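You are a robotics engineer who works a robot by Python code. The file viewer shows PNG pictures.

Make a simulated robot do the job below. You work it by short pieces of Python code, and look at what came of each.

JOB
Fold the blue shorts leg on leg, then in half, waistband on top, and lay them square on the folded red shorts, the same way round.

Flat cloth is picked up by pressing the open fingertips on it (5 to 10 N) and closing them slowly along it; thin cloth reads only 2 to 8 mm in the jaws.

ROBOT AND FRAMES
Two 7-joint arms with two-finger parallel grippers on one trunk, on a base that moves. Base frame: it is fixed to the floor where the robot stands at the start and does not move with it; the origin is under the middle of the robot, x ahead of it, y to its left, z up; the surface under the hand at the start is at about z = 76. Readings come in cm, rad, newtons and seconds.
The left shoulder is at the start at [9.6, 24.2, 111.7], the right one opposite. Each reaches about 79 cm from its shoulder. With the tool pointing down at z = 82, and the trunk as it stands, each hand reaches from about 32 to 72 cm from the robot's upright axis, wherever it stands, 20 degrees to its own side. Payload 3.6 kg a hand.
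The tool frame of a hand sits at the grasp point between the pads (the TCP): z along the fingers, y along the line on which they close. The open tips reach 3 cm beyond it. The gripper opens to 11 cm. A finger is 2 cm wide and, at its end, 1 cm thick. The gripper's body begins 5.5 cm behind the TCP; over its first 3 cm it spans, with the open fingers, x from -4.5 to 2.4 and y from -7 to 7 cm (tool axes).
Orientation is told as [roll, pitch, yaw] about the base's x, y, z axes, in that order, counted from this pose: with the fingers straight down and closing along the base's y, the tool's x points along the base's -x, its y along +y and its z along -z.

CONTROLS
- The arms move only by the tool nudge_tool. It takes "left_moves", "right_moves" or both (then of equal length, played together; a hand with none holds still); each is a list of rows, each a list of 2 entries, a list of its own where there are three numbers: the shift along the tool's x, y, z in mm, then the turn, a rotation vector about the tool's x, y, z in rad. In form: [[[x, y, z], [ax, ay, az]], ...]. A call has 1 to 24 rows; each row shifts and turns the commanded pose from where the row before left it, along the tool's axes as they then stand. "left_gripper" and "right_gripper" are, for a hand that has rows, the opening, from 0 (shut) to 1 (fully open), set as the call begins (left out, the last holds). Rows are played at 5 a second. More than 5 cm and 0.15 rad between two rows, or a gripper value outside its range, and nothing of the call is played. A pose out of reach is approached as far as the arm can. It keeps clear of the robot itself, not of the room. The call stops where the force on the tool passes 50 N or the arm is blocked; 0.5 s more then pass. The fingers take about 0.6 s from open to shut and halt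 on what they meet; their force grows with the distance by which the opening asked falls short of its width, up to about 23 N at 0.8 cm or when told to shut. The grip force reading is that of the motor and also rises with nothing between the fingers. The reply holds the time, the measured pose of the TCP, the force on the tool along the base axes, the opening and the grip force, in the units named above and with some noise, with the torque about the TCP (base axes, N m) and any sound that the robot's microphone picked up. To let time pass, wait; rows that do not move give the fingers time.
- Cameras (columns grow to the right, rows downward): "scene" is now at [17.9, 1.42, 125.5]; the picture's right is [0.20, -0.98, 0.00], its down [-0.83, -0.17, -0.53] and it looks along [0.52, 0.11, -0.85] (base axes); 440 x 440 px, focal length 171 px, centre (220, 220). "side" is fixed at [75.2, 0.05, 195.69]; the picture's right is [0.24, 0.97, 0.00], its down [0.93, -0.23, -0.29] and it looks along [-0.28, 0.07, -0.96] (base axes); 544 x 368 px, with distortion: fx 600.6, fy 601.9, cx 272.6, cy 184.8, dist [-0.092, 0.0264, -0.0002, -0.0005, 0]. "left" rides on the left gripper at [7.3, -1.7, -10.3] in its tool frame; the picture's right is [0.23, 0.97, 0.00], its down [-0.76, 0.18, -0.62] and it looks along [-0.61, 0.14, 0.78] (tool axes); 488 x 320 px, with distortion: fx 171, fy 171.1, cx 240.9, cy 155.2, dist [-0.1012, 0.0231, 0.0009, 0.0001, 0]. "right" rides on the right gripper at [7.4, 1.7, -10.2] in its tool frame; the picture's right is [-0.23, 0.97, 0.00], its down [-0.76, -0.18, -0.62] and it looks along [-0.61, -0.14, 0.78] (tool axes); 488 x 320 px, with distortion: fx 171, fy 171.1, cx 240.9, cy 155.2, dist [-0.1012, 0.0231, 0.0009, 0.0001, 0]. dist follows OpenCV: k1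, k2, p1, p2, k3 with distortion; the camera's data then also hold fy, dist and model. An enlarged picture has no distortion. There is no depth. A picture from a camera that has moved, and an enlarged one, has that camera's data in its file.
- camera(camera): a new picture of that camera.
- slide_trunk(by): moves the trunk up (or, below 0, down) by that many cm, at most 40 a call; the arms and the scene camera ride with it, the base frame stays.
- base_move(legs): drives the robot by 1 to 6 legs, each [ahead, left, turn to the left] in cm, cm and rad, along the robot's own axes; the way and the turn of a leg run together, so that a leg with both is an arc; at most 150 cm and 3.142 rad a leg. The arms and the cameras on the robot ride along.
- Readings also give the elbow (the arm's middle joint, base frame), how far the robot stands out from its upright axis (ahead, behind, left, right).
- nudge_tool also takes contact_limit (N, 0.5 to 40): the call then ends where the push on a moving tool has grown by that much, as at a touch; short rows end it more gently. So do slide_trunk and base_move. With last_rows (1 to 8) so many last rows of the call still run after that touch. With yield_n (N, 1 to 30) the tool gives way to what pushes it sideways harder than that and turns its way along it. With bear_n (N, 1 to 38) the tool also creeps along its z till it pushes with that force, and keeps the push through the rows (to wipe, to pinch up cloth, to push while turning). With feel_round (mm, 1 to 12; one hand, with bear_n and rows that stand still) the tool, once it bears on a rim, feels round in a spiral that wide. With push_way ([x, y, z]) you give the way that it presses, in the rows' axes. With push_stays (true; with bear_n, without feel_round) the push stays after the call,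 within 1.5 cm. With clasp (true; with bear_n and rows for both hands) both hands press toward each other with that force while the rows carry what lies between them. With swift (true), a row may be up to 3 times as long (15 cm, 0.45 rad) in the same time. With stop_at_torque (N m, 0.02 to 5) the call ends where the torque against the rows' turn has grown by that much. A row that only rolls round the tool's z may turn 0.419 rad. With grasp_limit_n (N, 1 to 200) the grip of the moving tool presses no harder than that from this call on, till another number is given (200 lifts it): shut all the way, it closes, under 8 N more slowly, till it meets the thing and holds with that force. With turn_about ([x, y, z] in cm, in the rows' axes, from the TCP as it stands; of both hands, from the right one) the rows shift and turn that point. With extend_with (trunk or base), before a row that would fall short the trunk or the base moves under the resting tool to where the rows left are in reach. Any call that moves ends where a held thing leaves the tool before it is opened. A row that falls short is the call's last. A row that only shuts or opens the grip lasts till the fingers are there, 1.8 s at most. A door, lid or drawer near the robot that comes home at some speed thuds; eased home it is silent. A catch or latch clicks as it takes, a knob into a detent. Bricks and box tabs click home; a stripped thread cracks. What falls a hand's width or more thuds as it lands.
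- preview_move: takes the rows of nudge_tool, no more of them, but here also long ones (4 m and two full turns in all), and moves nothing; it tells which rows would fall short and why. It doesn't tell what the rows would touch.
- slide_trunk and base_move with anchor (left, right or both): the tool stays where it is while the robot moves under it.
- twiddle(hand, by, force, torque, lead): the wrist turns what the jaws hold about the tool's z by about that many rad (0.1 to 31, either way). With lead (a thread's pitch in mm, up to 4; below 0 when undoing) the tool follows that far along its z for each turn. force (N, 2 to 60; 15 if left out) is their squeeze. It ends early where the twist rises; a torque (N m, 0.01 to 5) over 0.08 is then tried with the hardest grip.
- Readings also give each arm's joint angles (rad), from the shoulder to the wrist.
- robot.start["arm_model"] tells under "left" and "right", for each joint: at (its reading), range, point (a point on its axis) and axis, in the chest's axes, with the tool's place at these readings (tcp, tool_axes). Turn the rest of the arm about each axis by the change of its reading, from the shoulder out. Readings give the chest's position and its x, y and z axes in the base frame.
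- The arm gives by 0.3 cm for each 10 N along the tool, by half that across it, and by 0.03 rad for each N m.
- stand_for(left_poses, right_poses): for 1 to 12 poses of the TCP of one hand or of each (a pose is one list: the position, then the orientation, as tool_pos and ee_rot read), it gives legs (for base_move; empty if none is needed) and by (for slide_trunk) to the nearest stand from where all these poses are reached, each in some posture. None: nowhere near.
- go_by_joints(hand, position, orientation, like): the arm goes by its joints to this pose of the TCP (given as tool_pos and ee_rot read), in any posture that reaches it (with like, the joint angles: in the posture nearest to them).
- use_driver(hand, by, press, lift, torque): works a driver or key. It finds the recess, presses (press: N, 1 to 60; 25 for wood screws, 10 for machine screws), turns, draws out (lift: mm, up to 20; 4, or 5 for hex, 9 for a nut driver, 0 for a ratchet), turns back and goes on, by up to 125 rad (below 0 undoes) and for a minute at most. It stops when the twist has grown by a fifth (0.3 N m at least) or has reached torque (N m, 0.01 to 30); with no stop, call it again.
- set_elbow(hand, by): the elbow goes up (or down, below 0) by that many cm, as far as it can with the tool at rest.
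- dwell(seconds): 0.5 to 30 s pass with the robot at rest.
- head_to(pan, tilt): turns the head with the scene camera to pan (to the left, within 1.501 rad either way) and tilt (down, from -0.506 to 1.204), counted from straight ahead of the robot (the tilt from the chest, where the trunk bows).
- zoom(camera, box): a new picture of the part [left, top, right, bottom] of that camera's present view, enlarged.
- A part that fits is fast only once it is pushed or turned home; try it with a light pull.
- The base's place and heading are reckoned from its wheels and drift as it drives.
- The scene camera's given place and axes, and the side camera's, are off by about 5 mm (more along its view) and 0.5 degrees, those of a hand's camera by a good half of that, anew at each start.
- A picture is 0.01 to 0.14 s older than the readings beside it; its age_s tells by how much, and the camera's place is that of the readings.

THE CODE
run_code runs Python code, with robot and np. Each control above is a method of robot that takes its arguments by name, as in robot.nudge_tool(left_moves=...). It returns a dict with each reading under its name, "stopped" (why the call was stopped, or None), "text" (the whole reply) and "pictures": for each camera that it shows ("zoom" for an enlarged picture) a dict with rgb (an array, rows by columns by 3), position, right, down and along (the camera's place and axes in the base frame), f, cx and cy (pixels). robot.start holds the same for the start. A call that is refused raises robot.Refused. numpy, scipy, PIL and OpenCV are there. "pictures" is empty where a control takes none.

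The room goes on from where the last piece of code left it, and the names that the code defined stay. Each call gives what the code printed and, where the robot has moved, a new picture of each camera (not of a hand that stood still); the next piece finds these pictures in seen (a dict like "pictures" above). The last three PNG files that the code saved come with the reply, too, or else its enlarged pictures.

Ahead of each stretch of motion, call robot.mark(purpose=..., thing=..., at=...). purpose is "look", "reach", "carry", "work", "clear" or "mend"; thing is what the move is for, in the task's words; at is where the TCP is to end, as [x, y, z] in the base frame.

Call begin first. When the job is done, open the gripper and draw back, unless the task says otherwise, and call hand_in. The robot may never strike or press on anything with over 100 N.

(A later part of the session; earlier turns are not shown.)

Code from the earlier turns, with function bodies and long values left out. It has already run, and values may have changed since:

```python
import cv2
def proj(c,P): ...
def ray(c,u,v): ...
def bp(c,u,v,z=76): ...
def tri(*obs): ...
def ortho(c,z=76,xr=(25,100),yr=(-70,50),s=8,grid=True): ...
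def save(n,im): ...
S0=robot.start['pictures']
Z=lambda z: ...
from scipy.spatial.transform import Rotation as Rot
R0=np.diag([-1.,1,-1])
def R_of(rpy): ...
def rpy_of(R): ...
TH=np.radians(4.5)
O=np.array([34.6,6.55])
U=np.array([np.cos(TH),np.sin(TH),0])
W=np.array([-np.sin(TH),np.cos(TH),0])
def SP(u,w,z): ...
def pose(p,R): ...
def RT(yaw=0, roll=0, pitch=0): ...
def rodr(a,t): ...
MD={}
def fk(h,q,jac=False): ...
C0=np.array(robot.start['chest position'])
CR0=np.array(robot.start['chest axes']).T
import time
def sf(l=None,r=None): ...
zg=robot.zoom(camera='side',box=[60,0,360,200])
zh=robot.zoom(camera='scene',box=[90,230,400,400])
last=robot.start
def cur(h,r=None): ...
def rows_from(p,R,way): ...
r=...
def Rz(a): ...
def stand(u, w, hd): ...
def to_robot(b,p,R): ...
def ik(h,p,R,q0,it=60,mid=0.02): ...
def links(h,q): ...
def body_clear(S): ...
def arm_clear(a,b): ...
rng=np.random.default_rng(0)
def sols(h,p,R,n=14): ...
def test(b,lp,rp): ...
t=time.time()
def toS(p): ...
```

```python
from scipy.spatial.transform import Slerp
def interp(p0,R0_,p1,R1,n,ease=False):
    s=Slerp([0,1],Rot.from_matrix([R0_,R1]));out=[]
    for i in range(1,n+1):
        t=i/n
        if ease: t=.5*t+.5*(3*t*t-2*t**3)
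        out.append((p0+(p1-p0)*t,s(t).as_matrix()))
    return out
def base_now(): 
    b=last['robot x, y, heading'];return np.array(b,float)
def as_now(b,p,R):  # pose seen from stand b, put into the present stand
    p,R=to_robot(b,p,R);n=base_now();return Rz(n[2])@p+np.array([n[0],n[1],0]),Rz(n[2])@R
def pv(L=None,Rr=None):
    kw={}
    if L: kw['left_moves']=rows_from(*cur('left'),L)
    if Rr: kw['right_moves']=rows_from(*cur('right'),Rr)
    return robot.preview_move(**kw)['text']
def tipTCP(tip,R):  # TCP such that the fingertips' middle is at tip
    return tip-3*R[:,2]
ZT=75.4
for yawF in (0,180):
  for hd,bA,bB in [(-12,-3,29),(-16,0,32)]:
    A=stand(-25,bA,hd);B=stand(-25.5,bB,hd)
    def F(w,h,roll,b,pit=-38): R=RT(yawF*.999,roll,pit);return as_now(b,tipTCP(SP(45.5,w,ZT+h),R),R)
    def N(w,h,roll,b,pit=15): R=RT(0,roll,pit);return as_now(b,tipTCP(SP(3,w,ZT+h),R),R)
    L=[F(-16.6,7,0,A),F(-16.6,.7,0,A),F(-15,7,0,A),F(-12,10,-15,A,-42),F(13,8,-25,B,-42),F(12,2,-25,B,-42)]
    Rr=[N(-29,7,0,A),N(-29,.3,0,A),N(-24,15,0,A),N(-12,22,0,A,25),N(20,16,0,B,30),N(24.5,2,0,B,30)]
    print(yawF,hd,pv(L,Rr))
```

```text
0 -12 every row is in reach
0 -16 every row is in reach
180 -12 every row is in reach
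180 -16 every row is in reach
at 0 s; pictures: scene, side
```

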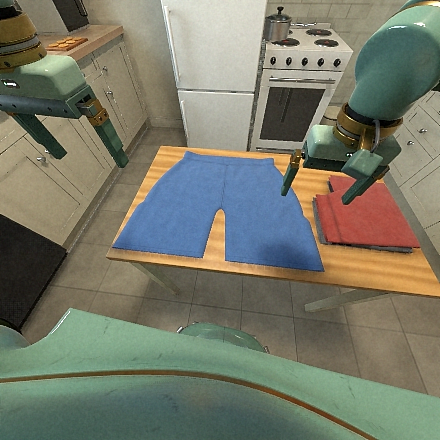

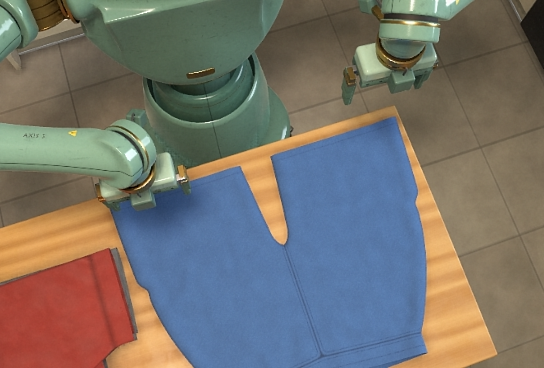

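```python
yawF=0
def F(w,h,roll,b,pit=-38): R=RT(yawF*.999,roll,pit);return as_now(b,tipTCP(SP(45.5,w,ZT+h),R),R)
def N(w,h,roll,b,pit=15): R=RT(0,roll,pit);return as_now(b,tipTCP(SP(3,w,ZT+h),R),R)
hd=-12;A=stand(-25,-3,hd);B=stand(-25.5,29,hd)
for pit in (-20,-25,-30,-35):
    print('far pit',pit,pv([F(-16.6,7,0,A,pit),F(-16.6,.5,0,A,pit)],[N(-29,7,0,A,0),N(-29,.3,0,A,0)]))
for wn,rl,pt in [(28,0,30),(32,0,30),(25,-20,30),(25,-35,30),(25,0,15),(25,0,0),(40,0,30)]:
    L=[F(-16.6,7,0,A),F(-16.6,.7,0,A),F(13,8,-25,B,-42),F(12,2,-25,B,-42)]
    Rr=[N(-29,7,0,A),N(-29,.3,0,A),N(20,16,0,B,30),N(wn,2,rl,B,pt)]
    print(wn,rl,pt,pv(L,Rr))
for wn,h,pt in [(0,26,20),(0,26,0),(5,26,25)]:
    L=[F(-16.6,7,0,A),F(-16.6,.7,0,A),F(0,14,-10,A,-38)]
    Rr=[N(-29,7,0,A),N(-29,.3,0,A),N(wn,h,0,A,pt)]
    print('apex',wn,h,pt,pv(L,Rr))
```

```text
far pit -20 left hand would fall short: row 2 (row 2: the arm is stretched; short by 6.5 cm and 0.0 rad; the last pose is in reach with the trunk moved by -15.0 cm; with extend_with the robot looks for a place from which the rows are in reach)
far pit -25 every row is in reach
far pit -30 every row is in reach
far pit -35 every row is in reach
28 0 30 every row is in reach
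32 0 30 every row is in reach
25 -20 30 every row is in reach
25 -35 30 every row is in reach
25 0 15 every row is in reach
25 0 0 right hand would fall short: row 4 (row 4: the arm would meet the robot's body; short by 5.6 cm and 0.209 rad; the last pose is in reach with the trunk moved by 5.0 cm; with extend_with the robot looks for a place from which the rows are in reach)
40 0 30 every row is in reach
apex 0 26 20 every row is in reach
apex 0 26 0 right hand would fall short: row 3 (row 3: the arm would meet the robot's body; short by 18.4 cm and 0.122 rad; another posture of the arm reaches the last pose; with extend_with the robot looks for a place from which the rows are in reach)
apex 5 26 25 every row is in reach
at 0 s; pictures: scene, side
```

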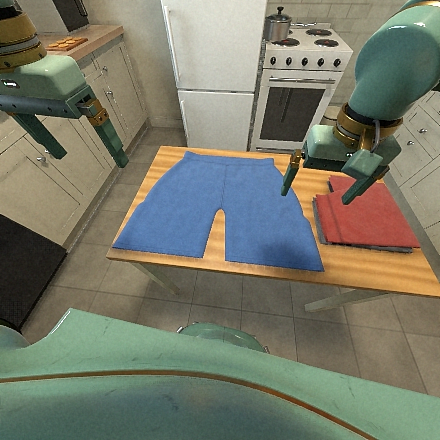

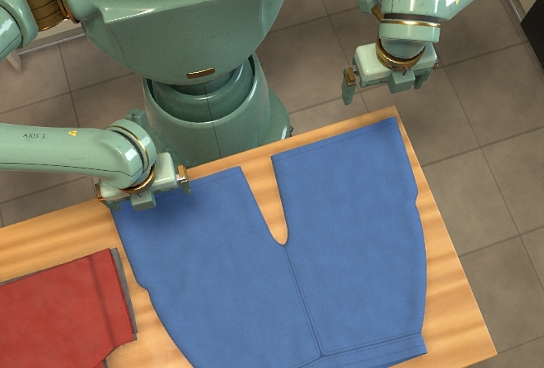

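```python
def Fw(w,h,roll,pit): R=RT(0,roll,pit);return tipTCP(SP(45.5,w,ZT+h),R),R
def Nw(w,h,roll,pit): R=RT(0,roll,pit);return tipTCP(SP(3,w,ZT+h),R),R
for hd in (-12,-18):
  for b in (29,33):
    for rl in (0,-20):
        print(hd,b,rl,test(stand(-25.5,b,hd),Fw(12,2,-25,-36),Nw(24.5,2,rl,22)),'|',test(stand(-25.5,b,hd),Fw(11,9,-25,-36),Nw(19,18,rl,22))[:4])
```

```text
-12 29 0 [np.float64(2.43), np.float64(14.88), np.float64(2.43), np.float64(5.14), array([ 1.4 ,  0.04, -1.51,  0.9 ,  0.94, -0.91,  1.75]), array([ 1.14,  0.13, -1.4 ,  1.84, -2.66,  2.34, -2.54])] | [np.float64(1.39), np.float64(16.3), np.float64(1.39), np.float64(11.0)]
-12 29 -20 [np.float64(2.0), np.float64(15.68), np.float64(2.0), np.float64(2.69), array([ 1.54,  0.03, -1.82,  0.9 ,  1.09, -0.78,  1.87]), array([ 1.75, -0.2 , -2.04,  1.63, -1.76,  1.74, -2.09])] | [np.float64(0.15), np.float64(16.3), np.float64(0.15), np.float64(8.04)]
-12 33 0 [np.float64(3.3), np.float64(11.88), np.float64(3.3), np.float64(3.75), array([ 1.42, -0.14, -1.52,  0.63,  0.99, -0.83,  1.64]), array([ 1.84,  0.13, -2.09,  1.92, -1.64,  1.3 , -2.1 ])] | [np.float64(2.67), np.float64(13.63), np.float64(2.67), np.float64(9.9)]
-12 33 -20 [np.float64(1.34), np.float64(12.15), np.float64(2.49), np.float64(1.34), array([ 1.66, -0.23, -2.32,  0.63,  1.56, -0.55,  1.79]), array([ 1.77, -0.08, -2.05,  1.75, -1.8 ,  1.73, -2.09])] | [np.float64(1.03), np.float64(13.63), np.float64(1.03), np.float64(6.96)]
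-18 29 0 [np.float64(2.27), np.float64(18.17), np.float64(2.27), np.float64(7.09), array([ 1.4 ,  0.25, -1.51,  1.12,  0.9 , -0.99,  1.9 ]), array([ 1.37,  0.02, -1.63,  1.73, -2.28,  2.  , -2.38])] | [np.float64(1.55), np.float64(19.39), np.float64(1.55), np.float64(12.83)]
-18 29 -20 [np.float64(1.74), np.float64(18.17), np.float64(1.74), np.float64(4.08), array([ 1.4 ,  0.25, -1.51,  1.12,  0.9 , -0.99,  1.9 ]), array([ 1.49, -0.23, -1.81,  1.52, -2.26,  2.19, -2.36])] | [np.float64(-0.02), np.float64(19.39), np.float64(-0.02), np.float64(9.59)]
-18 33 0 [np.float64(3.38), np.float64(15.88), np.float64(3.38), np.float64(6.44), array([ 1.41,  0.1 , -1.52,  0.93,  0.92, -0.95,  1.85]), array([ 1.19,  0.13, -1.44,  1.82, -2.61,  2.32, -2.63])] | [np.float64(2.98), np.float64(17.23), np.float64(2.98), np.float64(12.25)]
-18 33 -20 [np.float64(2.28), np.float64(15.88), np.float64(2.28), np.float64(3.26), array([ 1.41,  0.1 , -1.52,  0.93,  0.92, -0.95,  1.85]), array([ 1.8 , -0.21, -2.08,  1.64,  2.45, -1.72,  2.01])] | [np.float64(1.12), np.float64(17.23), np.float64(1.12), np.float64(9.01)]
at 0 s; pictures: none, as the robot has not moved
```

```python
def leg_to(b):
    n=base_now();th=b[2]-n[2];d=(Rz(-n[2])@np.r_[b[:2]-n[:2],0])[:2]
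    if abs(th)>1e-4:
        V=np.array([[np.sin(th),-(1-np.cos(th))],[1-np.cos(th),np.sin(th)]])/th;d=np.linalg.solve(V,d)
    return [float(d[0]),float(d[1]),float(th)]
def show(r):
    print('t',r['time_s'],'stopped',r['stopped'],'base',r['robot x, y, heading'],'chest',r['chest position'])
    for h in ('left','right'):
        p,R=cur(h,r);print(h,'tcp',p,'tip(u,w,z)',toS(p+3*R[:,2]),'F',r[h+'_ft_force'],'w',r[h+'_gripper_width'],r[h+'_grip_force'],'q',r[h+'_joint angles'])
def upd(r,quiet=False):
    global last
    last=dict(last);last.update({k:v for k,v in r.items()})
    if not quiet: show(last)
    return r
def resample(p,R,way,n):
    # smooth path through the waypoints, n rows, equal progress per segment weight
    P=np.array([p]+[w[0] for w in way]);Rs=Rot.from_matrix([R]+[w[1] for w in way])
    return P,Rs
def plan(L=None,Rr=None,step=4.0,astep=.12,smooth=True):
    from scipy.interpolate import PchipInterpolator
    hs={h:w for h,w in (('left',L),('right',Rr)) if w}
    D={h:resample(*cur(h),w,0) for h,w in hs.items()}
    k=len(next(iter(hs.values())));seg=np.zeros(k)
    for h,(P,Rs) in D.items():
        seg=np.maximum(seg,np.maximum(np.linalg.norm(np.diff(P,axis=0),axis=1)/step,(Rs[:-1].inv()*Rs[1:]).magnitude()/astep))
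    seg=np.maximum(seg,1e-3);T=np.r_[0,np.cumsum(seg)];n=max(1,int(np.ceil(T[-1])))
    while True:
        ts=np.linspace(0,T[-1],n+1)[1:];ts[-1]=T[-1];kw={};ok=True
        for h,(P,Rs) in D.items():
            pp=PchipInterpolator(T,P)(ts) if (smooth and k>1) else np.stack([np.interp(ts,T,P[:,i]) for i in range(3)],1)
            rr=Slerp(T,Rs)(ts).as_matrix();rows=rows_from(*cur(h),list(zip(pp,rr)));kw[h+'_moves']=rows
            if max(np.linalg.norm(r[0]) for r in rows)>49 or max(np.linalg.norm(r[1]) for r in rows)>.148: ok=False
        if ok: return kw
        n+=1
def go(L=None,Rr=None,step=4.0,astep=.12,smooth=True,check=True,quiet=False,**opt):
    kw=plan(L,Rr,step,astep,smooth);n=len(next(iter(kw.values())))
    if check and n<=24:
        t=robot.preview_move(**kw)['text']
        if 'every row' not in t: raise RuntimeError(t)
    for i in range(0,n,24):
        r=robot.nudge_tool(**{k:v[i:i+24] for k,v in kw.items()},**opt)
        if r['stopped']: break
    return upd(r,quiet)
A=stand(-25.3,-1,-16)
robot.mark(purpose='reach',thing='blue shorts',at=[float(a) for a in Fw(-16.6,5,0,-35)[0]])
upd(robot.base_move(legs=[leg_to(A)]))
print(A)
r=go([Fw(-8,15,0,-25),Fw(-16.6,5,0,-35)],[Nw(-27,14,0,15),Nw(-29,5,0,22)],left_gripper=4.2/11,right_gripper=4.2/11)
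print(r['text'])
```

```text
t 1.9 stopped None base [9.62, 3.64, -0.196] chest [17.01, 2.02, 112.07]
left tcp [ 52.27  23.45 109.24] tip(u,w,z) [ 18.93  15.45 106.24] F [-0.4, 0.0, -0.1] w 11.0 0.0 q [2.37, 1.133, -1.637, 2.171, 2.868, -2.269, 1.902]
right tcp [ 50.7  -17.53 101.49] tip(u,w,z) [ 14.17 -25.26  98.49] F [-0.2, -0.1, -0.2] w 11.0 0.1 q [2.241, 0.611, -1.815, 1.986, -1.758, 1.74, -2.372]
[ 9.46  3.57 -0.2 ]
t 5.3 stopped None base [9.61, 3.65, -0.196] chest [17.04, 2.03, 112.07]
left tcp [79.57 -6.58 82.87] tip(u,w,z) [ 45.51 -16.61  80.41] F [0.2, 1.9, -0.4] w 4.24 0.0 q [1.576, -0.03, -1.679, 0.822, 1.264, -1.367, 1.728]
right tcp [ 41.05 -22.04  83.15] tip(u,w,z) [  3.07 -29.02  80.37] F [-0.1, 0.4, -0.2] w 4.18 0.0 q [1.887, 0.696, -2.07, 2.077, -1.847, 1.606, -2.616]
time_s: 5.3
left_tool_pos: [79.57, -6.58, 82.87]
left_ee_rot: [0.003, -0.607, 0.078]
left_ft_force: [0.2, 1.9, -0.4]
left_wrist_torque: [-0.19, -0.01, -0.13]
left_gripper_width: 4.24
left_grip_force: 0.0
left_joint angles: [1.576, -0.03, -1.679, 0.822, 1.264, -1.367, 1.728]
left_elbow: [52.59, 15.7, 104.89]
right_tool_pos: [41.05, -22.04, 83.15]
right_ee_rot: [-0.002, 0.382, 0.082]
right_ft_force: [-0.1, 0.4, -0.2]
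right_wrist_torque: [-0.05, -0.01, 0.03]
right_gripper_width: 4.18
right_grip_force: 0.0
right_joint angles: [1.887, 0.696, -2.07, 2.077, -1.847, 1.606, -2.616]
right_elbow: [35.8, -44.7, 112.9]
left joints allow a turn about the tool's z of: [4.712, -1.396]
right joints allow a turn about the tool's z of: [6.283, -0.349]
trunk travel left (down, up): [-23.4, 52.9]
robot x, y, heading: [9.61, 3.65, -0.196]
stands out: [74.0, 33.0, 30.0, 50.0]
chest position: [17.04, 2.03, 112.07]
chest axes: [[0.9584, -0.1894, -0.2135], [0.1939, 0.981, 0.0], [0.2095, -0.0413, 0.9769]]
head pan, tilt: [0.202, 1.011]
at 5 s; pictures: scene, right, left, side
```

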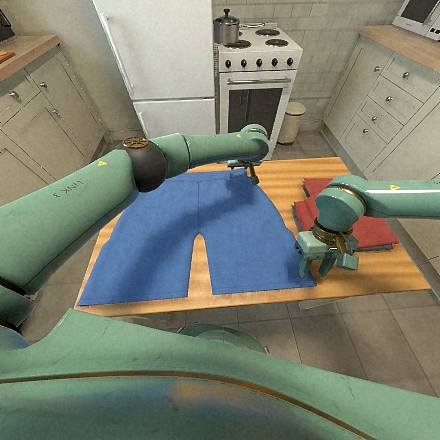

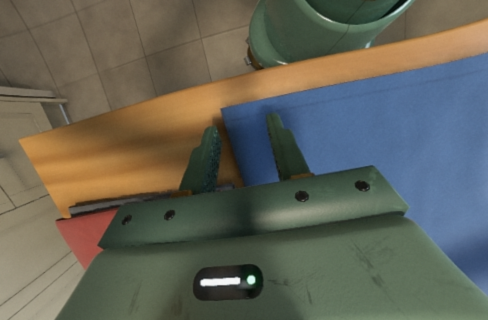

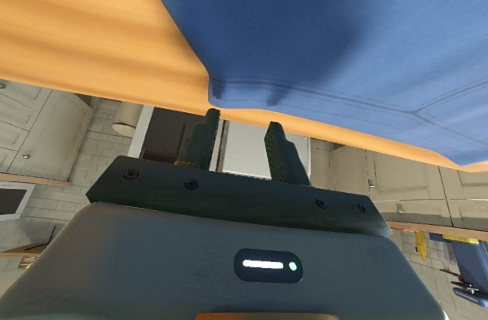

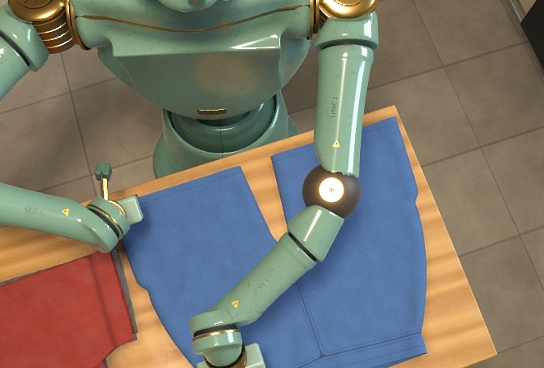

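```python
def overlay(c,pts,sc=2,col=(255,255,0)):
    im=cv2.resize(c['rgb'],None,fx=sc,fy=sc,interpolation=cv2.INTER_CUBIC)
    for P in pts:
        uv=proj(c,np.array(P))*sc
        if uv.ndim==1: cv2.circle(im,tuple(int(a) for a in uv),3,col,-1)
        else: cv2.polylines(im,[uv.astype(np.int32)],True,col,1)
    return im
def foot(u,w,z,op=4.2):
    return [[SP(u+a,w+s*(op/2+b),z) for a,b in [(-1,0),(1,0),(1,1),(-1,1)]] for s in (1,-1)]
zl=Z(robot.zoom(camera='left',box=[150,30,330,150]));zr=Z(robot.zoom(camera='right',box=[160,60,340,180]))
save('a.png',overlay(zl,foot(45,-16.6,76.2)));save('b.png',overlay(zr,foot(3.4,-29,75.8)))
def orthoS(c,z=75.8,ur=(-8,56),wr=(-68,40),s=9,g=10):
    us=ur[1]-(np.arange(int((ur[1]-ur[0])*s))+.5)/s;ws=wr[1]-(np.arange(int((wr[1]-wr[0])*s))+.5)/s
    Uu,Ww=np.meshgrid(us,ws,indexing='ij');P=np.array([O[0],O[1],z])+Uu[...,None]*U+Ww[...,None]*W
    uv=proj(c,P).astype(np.float32);im0=cv2.remap(np.ascontiguousarray(c['rgb']),uv[...,0]-.5,uv[...,1]-.5,cv2.INTER_CUBIC);im=im0.copy()
    xs=range(int(np.ceil(ur[0]/g))*g,int(ur[1])+1,g);ys=range(int(np.ceil(wr[0]/g))*g,int(wr[1])+1,g)
    for x in xs: r=int((ur[1]-x)*s);cv2.line(im,(0,r),(im.shape[1],r),(255,255,255),1)
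    for y in ys: q=int((wr[1]-y)*s);cv2.line(im,(q,0),(q,im.shape[0]),(255,255,255),1)
    im=cv2.addWeighted(im,.3,im0,.7,0)
    for x in xs: cv2.putText(im,str(x),(2,int((ur[1]-x)*s)-2),0,.45,(255,255,0),1)
    for y in ys: cv2.putText(im,str(y),(int((wr[1]-y)*s)+2,12),0,.45,(255,255,0),1)
    return im
save('c.png',orthoS(seen['scene']))
```

```text
at 5 s; pictures: a.png, b.png, c.png
```

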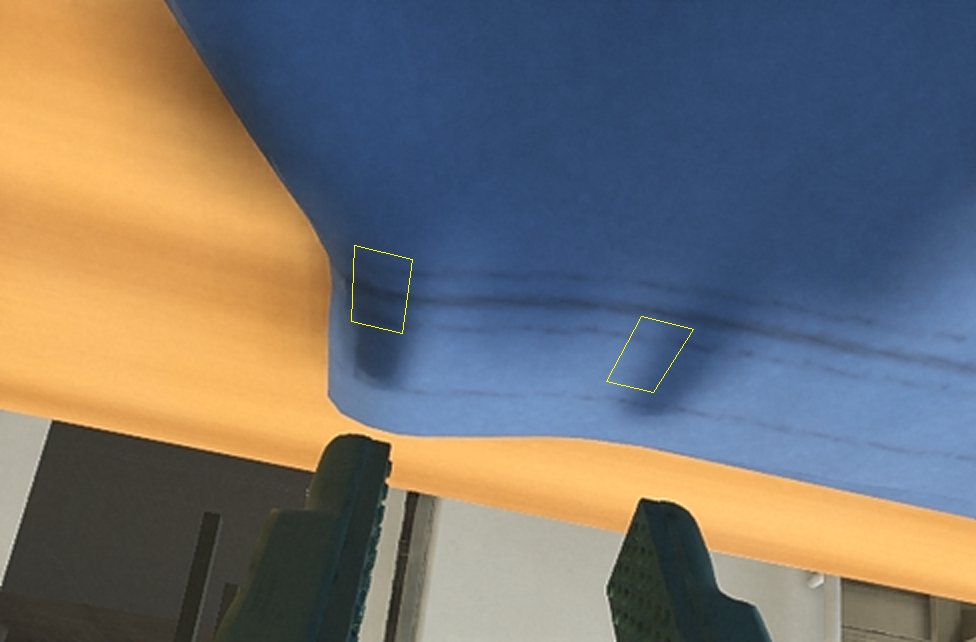

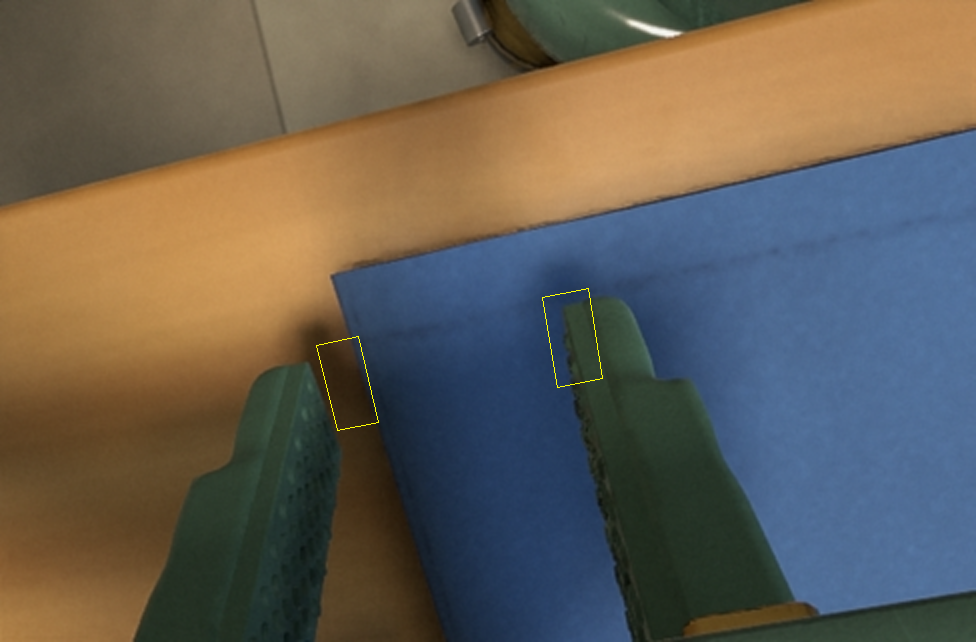

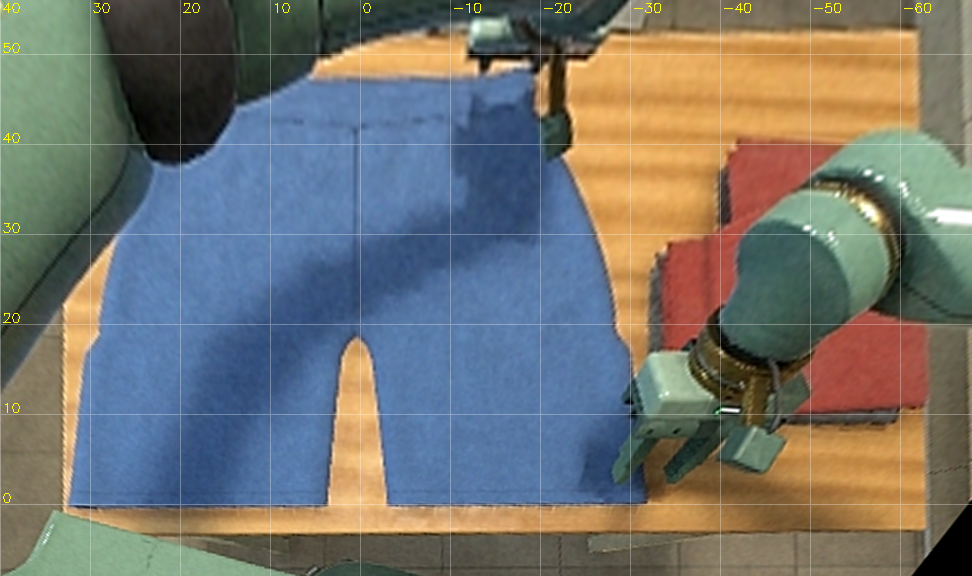

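```python
def TP(u,w,z,R): return tipTCP(SP(u,w,z),R),R
RF=RT(0,0,-35);RN=RT(0,0,22)
F0={h:np.array(last[h+'_ft_force']) for h in ('left','right')}
robot.mark(purpose='reach',thing='blue shorts',at=[float(a) for a in TP(45.8,-16.8,76.2,RF)[0]])
kw={'left_moves':rows_from(*cur('left'),[TP(45.8,-16.8,z,RF) for z in (78.5,77.4,77,76.7,76.4,76.1,75.8,75.5,75.2)]),
    'right_moves':rows_from(*cur('right'),[TP(2.6,-28.1,z-.2,RN) for z in (78.5,77.4,77,76.7,76.4,76.1,75.8,75.5,75.2)])}
r=upd(robot.nudge_tool(**kw,contact_limit=4))
```

```text
t 7.7 stopped stopped in row 4 (left hand): the force on the tool changed by as much as was asked; the commanded pose now lies on the row's line, as far along as the tool got base [9.62, 3.65, -0.196] chest [17.04, 2.01, 112.06]
left tcp [79.94 -6.79 79.7 ] tip(u,w,z) [ 45.89 -16.85  77.25] F [0.0, 2.0, 1.2] w 4.22 0.0 q [1.515, -0.086, -1.689, 0.691, 1.199, -1.265, 1.674]
right tcp [ 40.49 -21.26  79.73] tip(u,w,z) [  2.57 -28.18  76.95] F [-0.5, 0.5, 0.4] w 4.18 0.1 q [1.801, 0.661, -2.087, 2.047, -1.895, 1.539, -2.557]
at 8 s; pictures: scene, right, left, side
```

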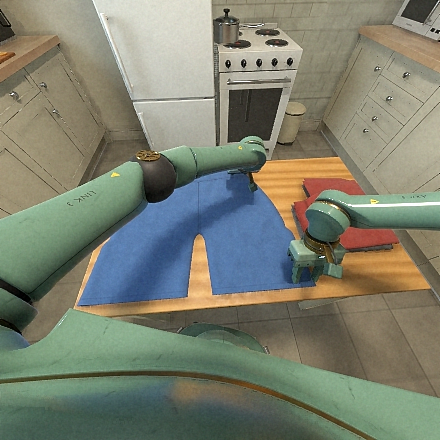

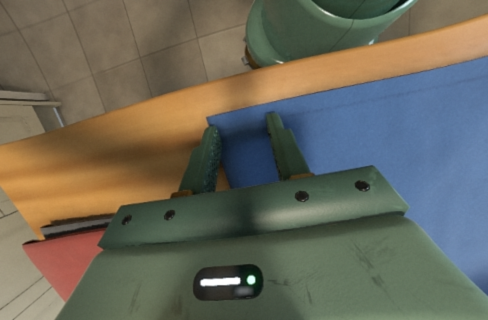

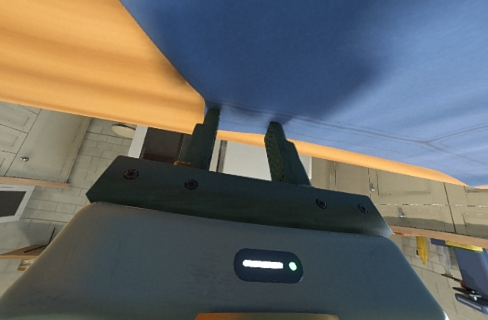

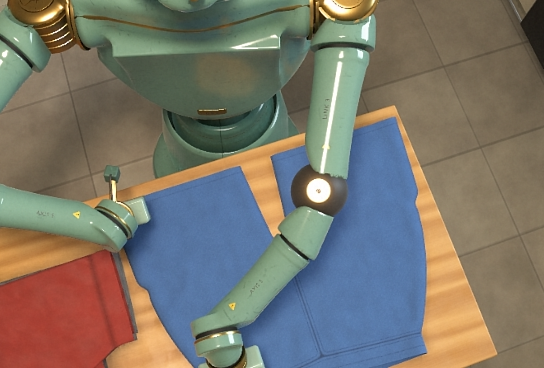

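```python
zl=Z(robot.zoom(camera='left',box=[180,70,310,155]));zr=Z(robot.zoom(camera='right',box=[180,85,310,170]))
save('a.png',overlay(zl,foot(45.4,-16.85,76.6)));save('b.png',overlay(zr,foot(2.6,-28.18,76.4)))
```

```text
at 8 s; pictures: a.png, b.png
```

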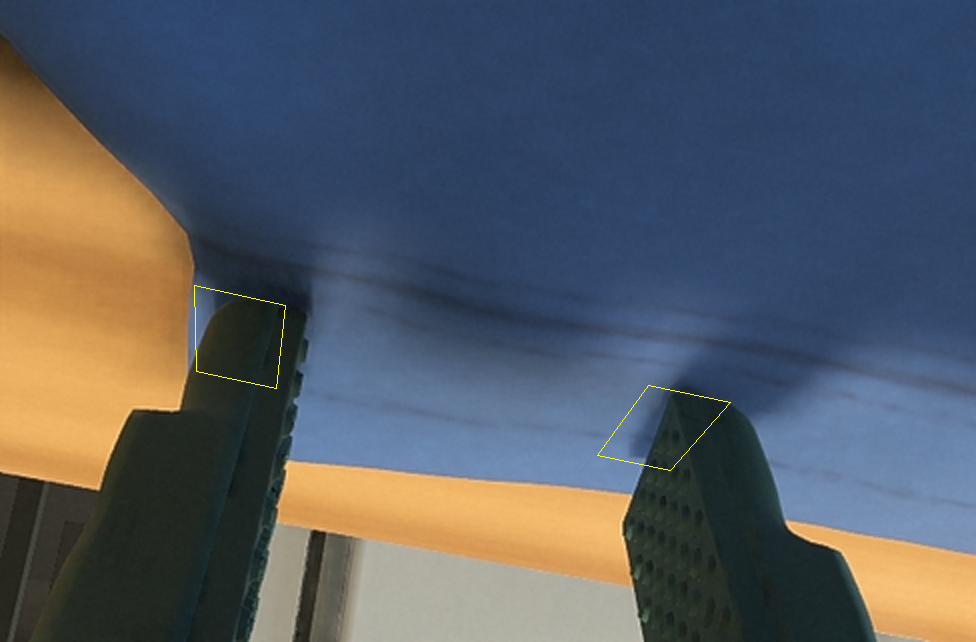

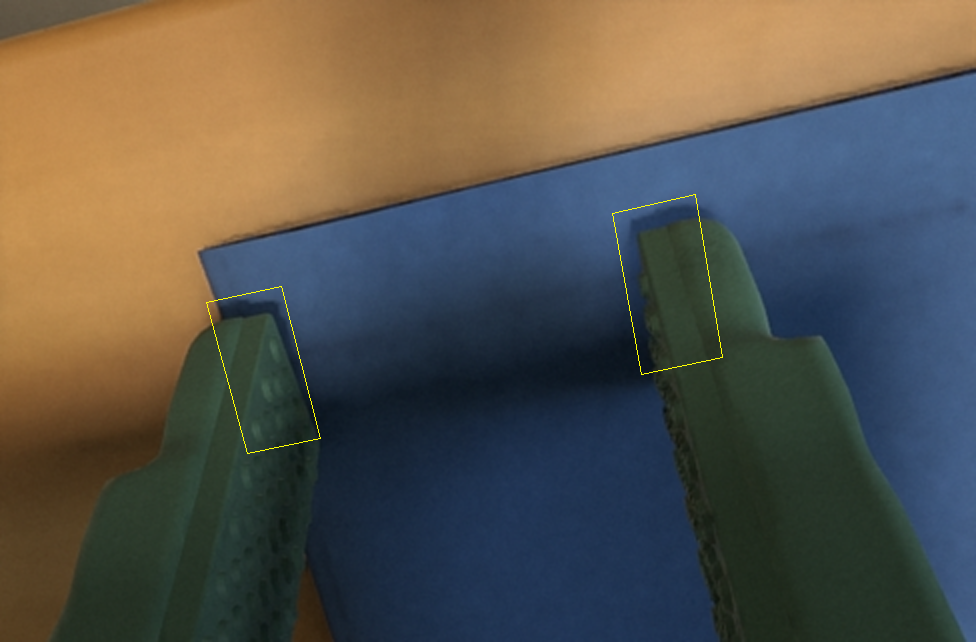

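```python
Z0=[[0,0,0],[0,0,0]]
robot.mark(purpose='work',thing='blue shorts',at=[float(a) for a in cur('left')[0]])
r=upd(robot.nudge_tool(left_moves=[Z0]*6,right_moves=[Z0]*6,bear_n=8));print(r['text'])
```

```text
t 9.0 stopped None base [9.61, 3.65, -0.196] chest [16.96, 2.03, 112.07]
left tcp [80.01 -6.79 79.61] tip(u,w,z) [ 45.96 -16.87  77.16] F [-3.1, 2.3, 7.2] w 4.22 0.1 q [1.511, -0.094, -1.686, 0.67, 1.196, -1.251, 1.658]
right tcp [ 40.36 -21.2   79.51] tip(u,w,z) [  2.45 -28.1   76.73] F [1.2, 0.6, 7.2] w 4.18 0.1 q [1.794, 0.665, -2.089, 2.047, -1.901, 1.531, -2.552]
time_s: 9.0
left_tool_pos: [80.01, -6.79, 79.61]
left_ee_rot: [-0.004, -0.616, 0.08]
left_ft_force: [-3.1, 2.3, 7.2]
left_mean force: [-1.88, 1.98, 5.86]
left_wrist_torque: [-0.24, 0.08, -0.14]
left_gripper_width: 4.22
left_grip_force: 0.1
left_joint angles: [1.511, -0.094, -1.686, 0.67, 1.196, -1.251, 1.658]
left_elbow: [51.49, 13.9, 102.99]
right_tool_pos: [40.36, -21.2, 79.51]
right_ee_rot: [0.003, 0.381, 0.073]
right_ft_force: [1.2, 0.6, 7.2]
right_mean force: [1.28, -0.21, 6.15]
right_wrist_torque: [0.1, -0.1, -0.01]
right_gripper_width: 4.18
right_grip_force: 0.1
right_joint angles: [1.794, 0.665, -2.089, 2.047, -1.901, 1.531, -2.552]
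right_elbow: [36.51, -44.01, 110.4]
left joints allow a turn about the tool's z of: [4.712, -1.396]
right joints allow a turn about the tool's z of: [6.109, -0.524]
trunk travel left (down, up): [-23.4, 52.9]
robot x, y, heading: [9.61, 3.65, -0.196]
stands out: [74.0, 33.0, 30.0, 49.0]
chest position: [16.96, 2.03, 112.07]
chest axes: [[0.9586, -0.1895, -0.2126], [0.1939, 0.981, -0.0001], [0.2086, -0.0411, 0.9771]]
head pan, tilt: [0.202, 1.011]
at 9 s; pictures: scene, side
```

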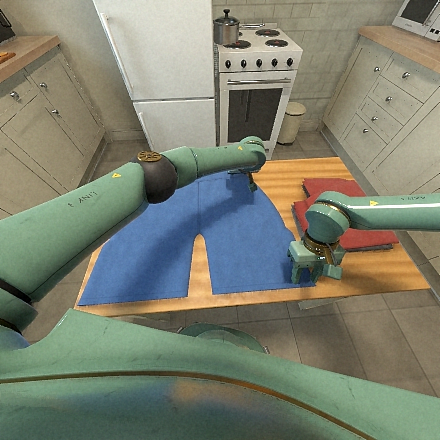

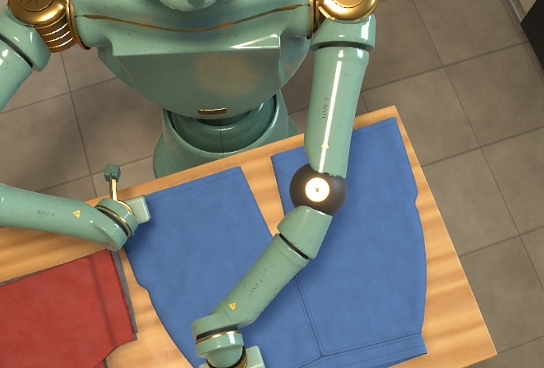

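```python
r=upd(robot.nudge_tool(left_moves=[Z0]*10,right_moves=[Z0]*10,bear_n=8,left_gripper=0,right_gripper=0,grasp_limit_n=7.5))
zl=Z(robot.zoom(camera='left',box=[160,50,330,165]));zr=Z(robot.zoom(camera='right',box=[160,65,330,180]))
```

```text
t 14.1 stopped None base [9.62, 3.64, -0.196] chest [16.92, 2.02, 112.08]
left tcp [80.09 -6.78 79.59] tip(u,w,z) [ 46.05 -16.88  77.15] F [-2.5, 1.0, 8.6] w 0.92 9.6 q [1.508, -0.091, -1.677, 0.674, 1.183, -1.244, 1.655]
right tcp [ 40.28 -21.18  79.5 ] tip(u,w,z) [  2.36 -28.07  76.72] F [2.1, 1.7, 8.0] w 0.61 8.6 q [1.792, 0.665, -2.089, 2.046, -1.895, 1.531, -2.559]
at 14 s; pictures: scene, right, left, side, 077_zoom.png, 078_zoom.png
```

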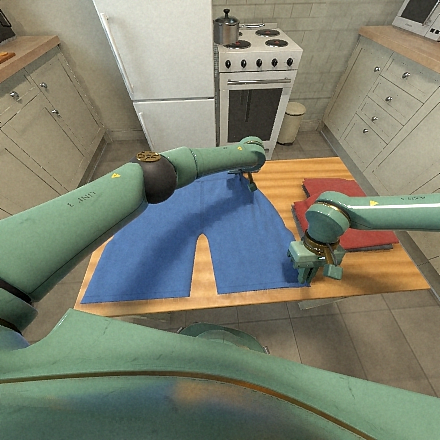

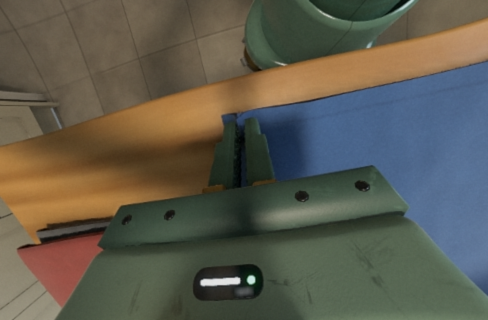

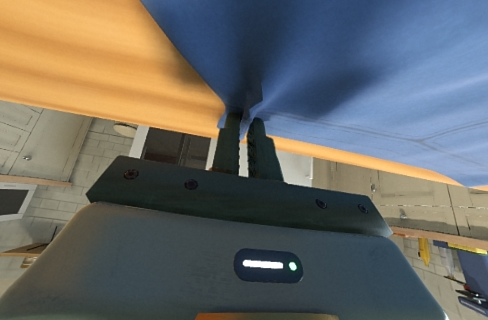

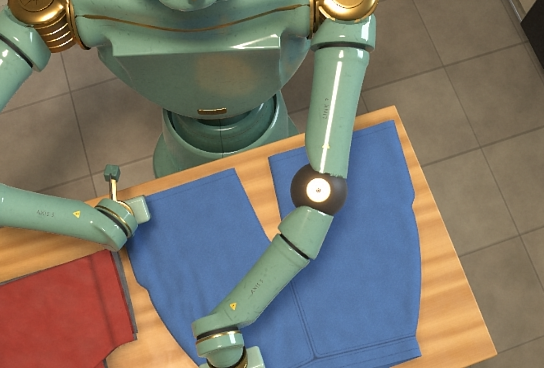

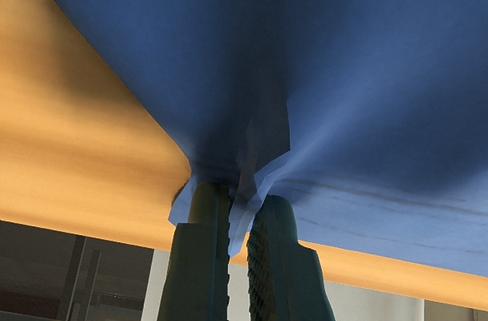

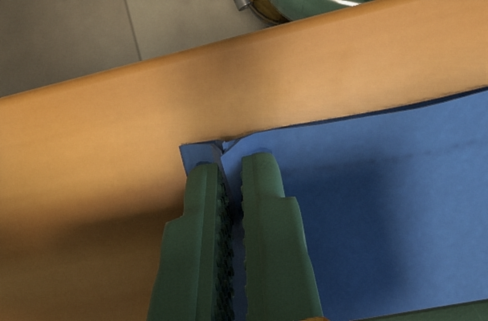

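```python
ZT=76.3
def Fw(w,h,roll,pit=-35,u=46): R=RT(0,roll,pit);return tipTCP(SP(u,w,ZT+h),R),R
def Nw(w,h,roll,pit=22,u=2.5): R=RT(0,roll,pit);return tipTCP(SP(u,w,ZT+h),R),R
for b,pt in [(21.5,22),(21.5,30),(24,28)]:
    print(b,pt,test(stand(-25.5,b,-16),Fw(10.3,2,-25),Nw(21.5,2,0,pt))[:4],test(stand(-25.5,b,-16),Fw(8,8.5,-20),Nw(14,18,0,pt))[:4])
robot.mark(purpose='work',thing='blue shorts',at=[float(a) for a in Fw(-15.5,10,0)[0]])
r=go([Fw(-16.8,1.6,0),Fw(-16.5,5,0),Fw(-15.7,9,0,u=45.8),Fw(-15.3,10.3,0,u=45.6)],
     [Nw(-28,1.5,0),Nw(-26.5,9,0,23),Nw(-21.5,18,0,26,u=2.7),Nw(-15.5,21,0,28,u=2.9)],step=2.2,grasp_limit_n=200,left_gripper=0,right_gripper=0)
```

```text
21.5 22 [np.float64(0.75), np.float64(20.22), np.float64(0.75), np.float64(8.33)] [np.float64(0.32), np.float64(20.08), np.float64(0.32), np.float64(13.57)]
21.5 30 [np.float64(2.95), np.float64(20.22), np.float64(2.95), np.float64(5.74)] [np.float64(2.44), np.float64(20.08), np.float64(2.44), np.float64(11.07)]
24 28 [np.float64(2.74), np.float64(19.0), np.float64(2.74), np.float64(6.35)] [np.float64(2.62), np.float64(18.84), np.float64(2.62), np.float64(11.6)]
t 16.9 stopped None base [9.62, 3.65, -0.196] chest [17.07, 2.0, 112.05]
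left tcp [79.76 -5.23 88.68] tip(u,w,z) [ 45.8  -15.27  86.21] F [-0.9, 2.3, -0.9] w 0.48 14.1 q [1.656, 0.059, -1.597, 0.976, 1.344, -1.527, 1.761]
right tcp [40.13 -8.48 99.63] tip(u,w,z) [  2.92 -15.45  96.98] F [0.5, 0.5, -0.7] w 0.46 22.6 q [2.086, 0.339, -1.724, 1.976, -1.464, 1.892, -2.468]
at 17 s; pictures: scene, right, left, side
```

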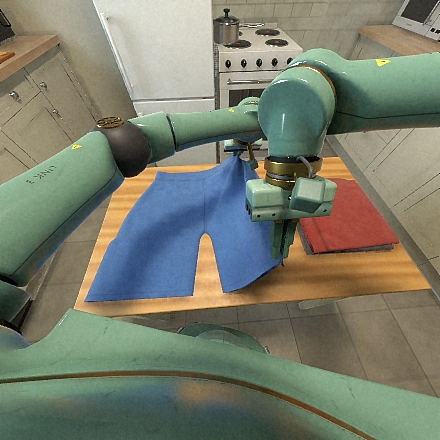

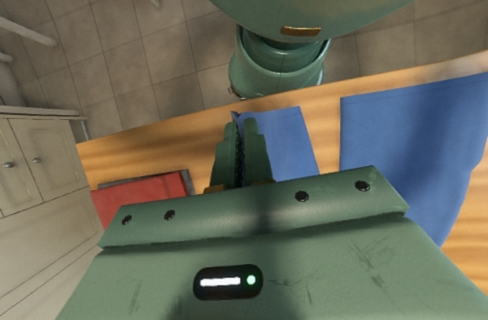

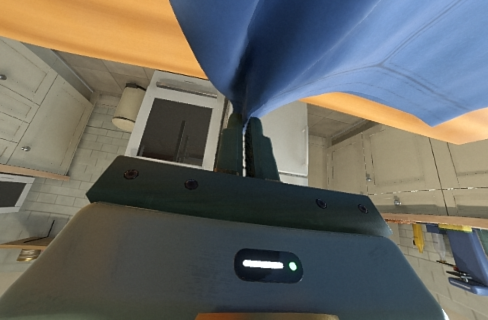

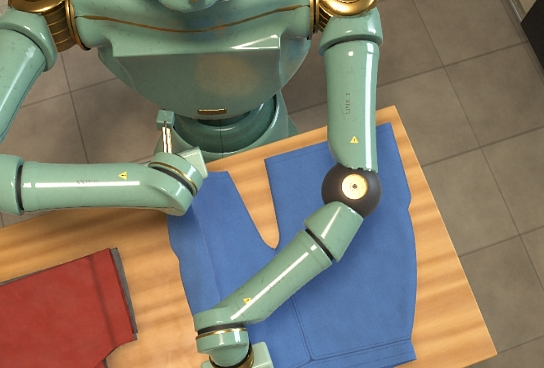

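```python
save('a.png',orthoS(seen['side'],z=76.4,wr=(-35,40),s=11,g=5))
save('b.png',orthoS(seen['scene'],z=76.4,wr=(-35,40),s=11,g=5))
zl=Z(robot.zoom(camera='left',box=[150,0,488,200]));save('c.png',cv2.resize(zl['rgb'],None,fx=2,fy=2))
```

```text
at 17 s; pictures: a.png, b.png, c.png
```

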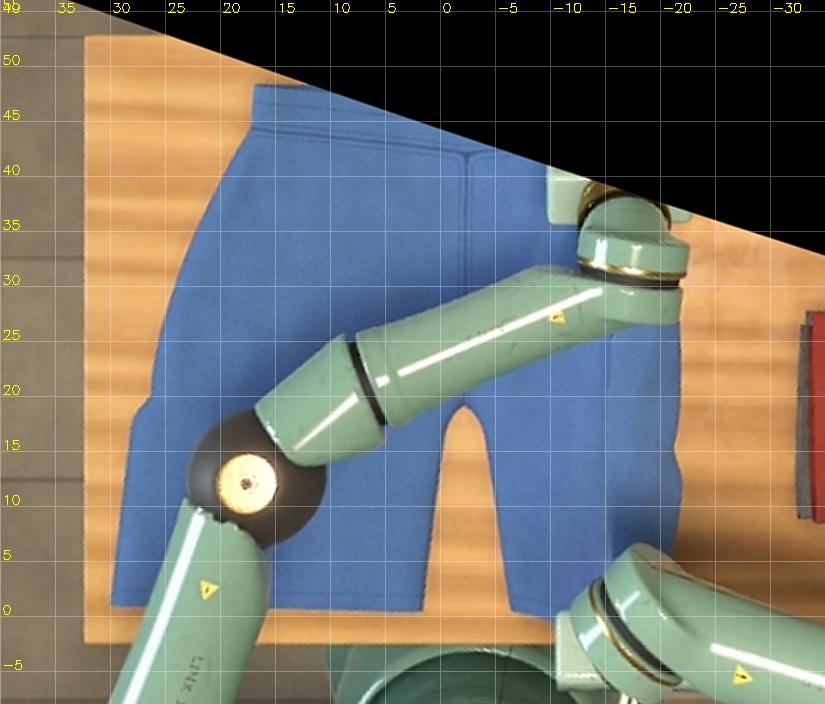

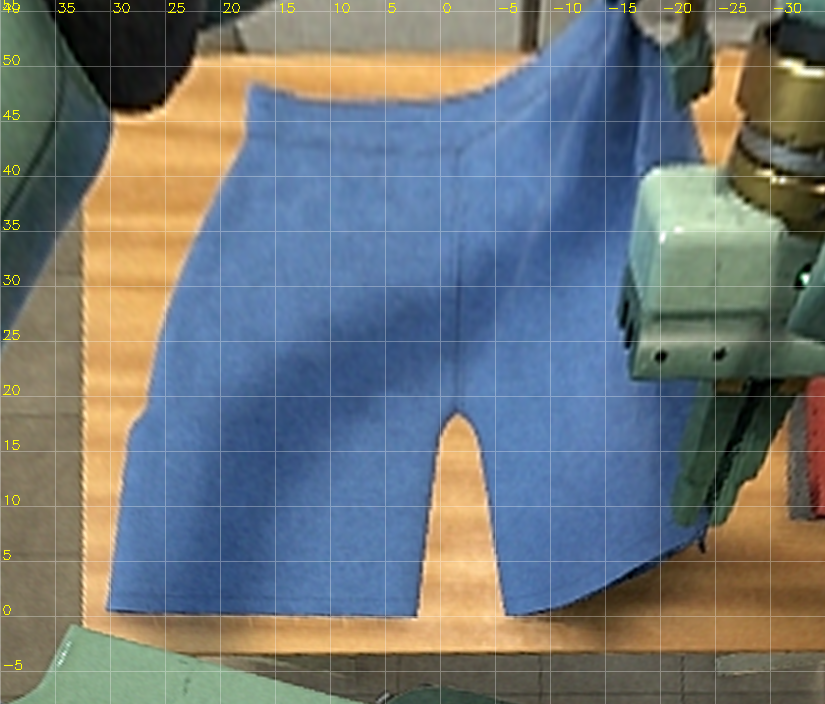

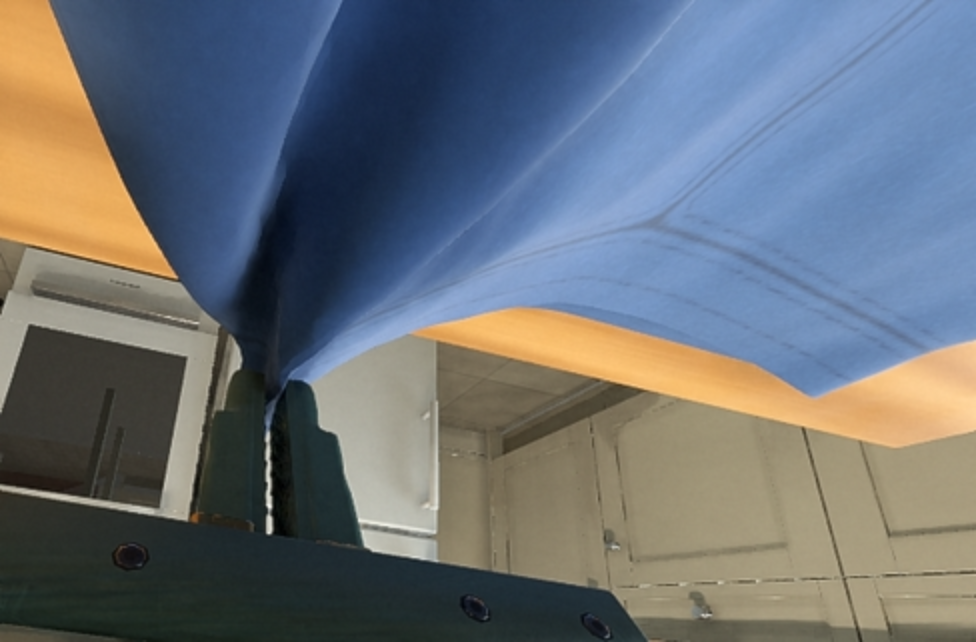

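```python
B=stand(-25.3,23.5,-16)
robot.mark(purpose='work',thing='blue shorts',at=[float(a) for a in Fw(9.2,10,0)[0]])
r=upd(robot.base_move(legs=[leg_to(B)]));print(B)
```

```text
t 19.7 stopped None base [7.05, 27.74, -0.207] chest [14.81, 26.32, 112.07]
left tcp [77.41 18.52 88.67] tip(u,w,z) [45.32  8.57 86.2 ] F [-0.4, 1.6, -0.6] w 0.48 14.4 q [1.656, 0.061, -1.599, 0.979, 1.344, -1.529, 1.765]
right tcp [37.78 15.65 99.63] tip(u,w,z) [ 2.47  8.8  96.98] F [0.5, 0.4, -1.0] w 0.46 22.9 q [2.086, 0.339, -1.724, 1.977, -1.464, 1.89, -2.468]
[ 7.53 27.99 -0.2 ]
at 20 s; pictures: scene, right, left, side
```

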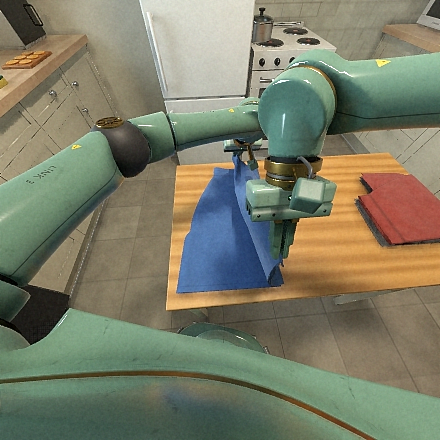

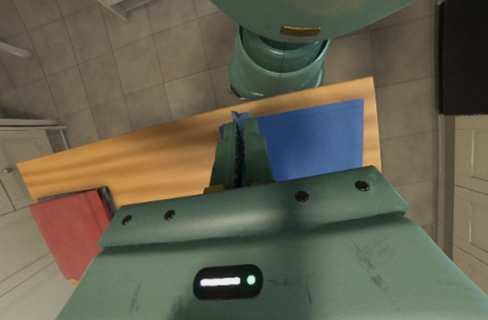

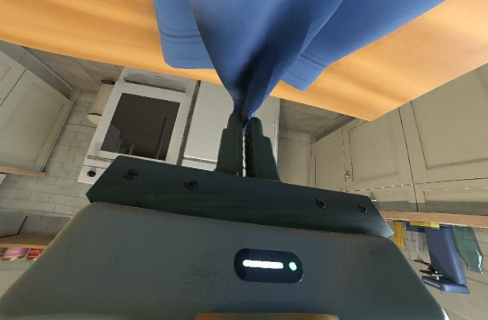

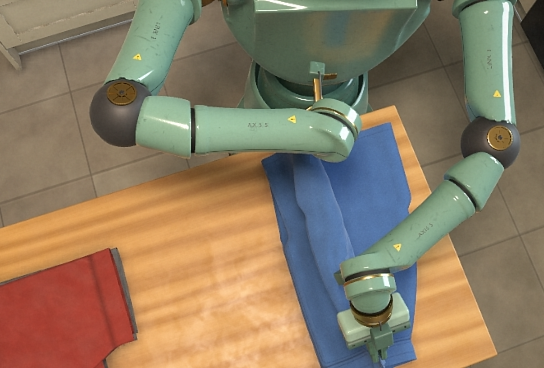

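```python
save('a.png',orthoS(seen['side'],z=76.4,wr=(-15,40),s=13,g=5))
zs=Z(robot.zoom(camera='scene',box=[160,140,320,300]));save('b.png',cv2.resize(zs['rgb'],None,fx=2,fy=2))
zl=Z(robot.zoom(camera='left',box=[120,0,400,160]));save('c.png',cv2.resize(zl['rgb'],None,fx=2,fy=2))
print(toS(bp(seen['scene'],167,310,76)),toS(bp(seen['scene'],176,293,76.3)),toS(bp(seen['scene'],215,167,76.8)))
```

```text
[-3.19 33.01 76.  ] [ 0.66 30.86 76.3 ] [48.4  17.28 76.8 ]
at 20 s; pictures: a.png, b.png, c.png
```

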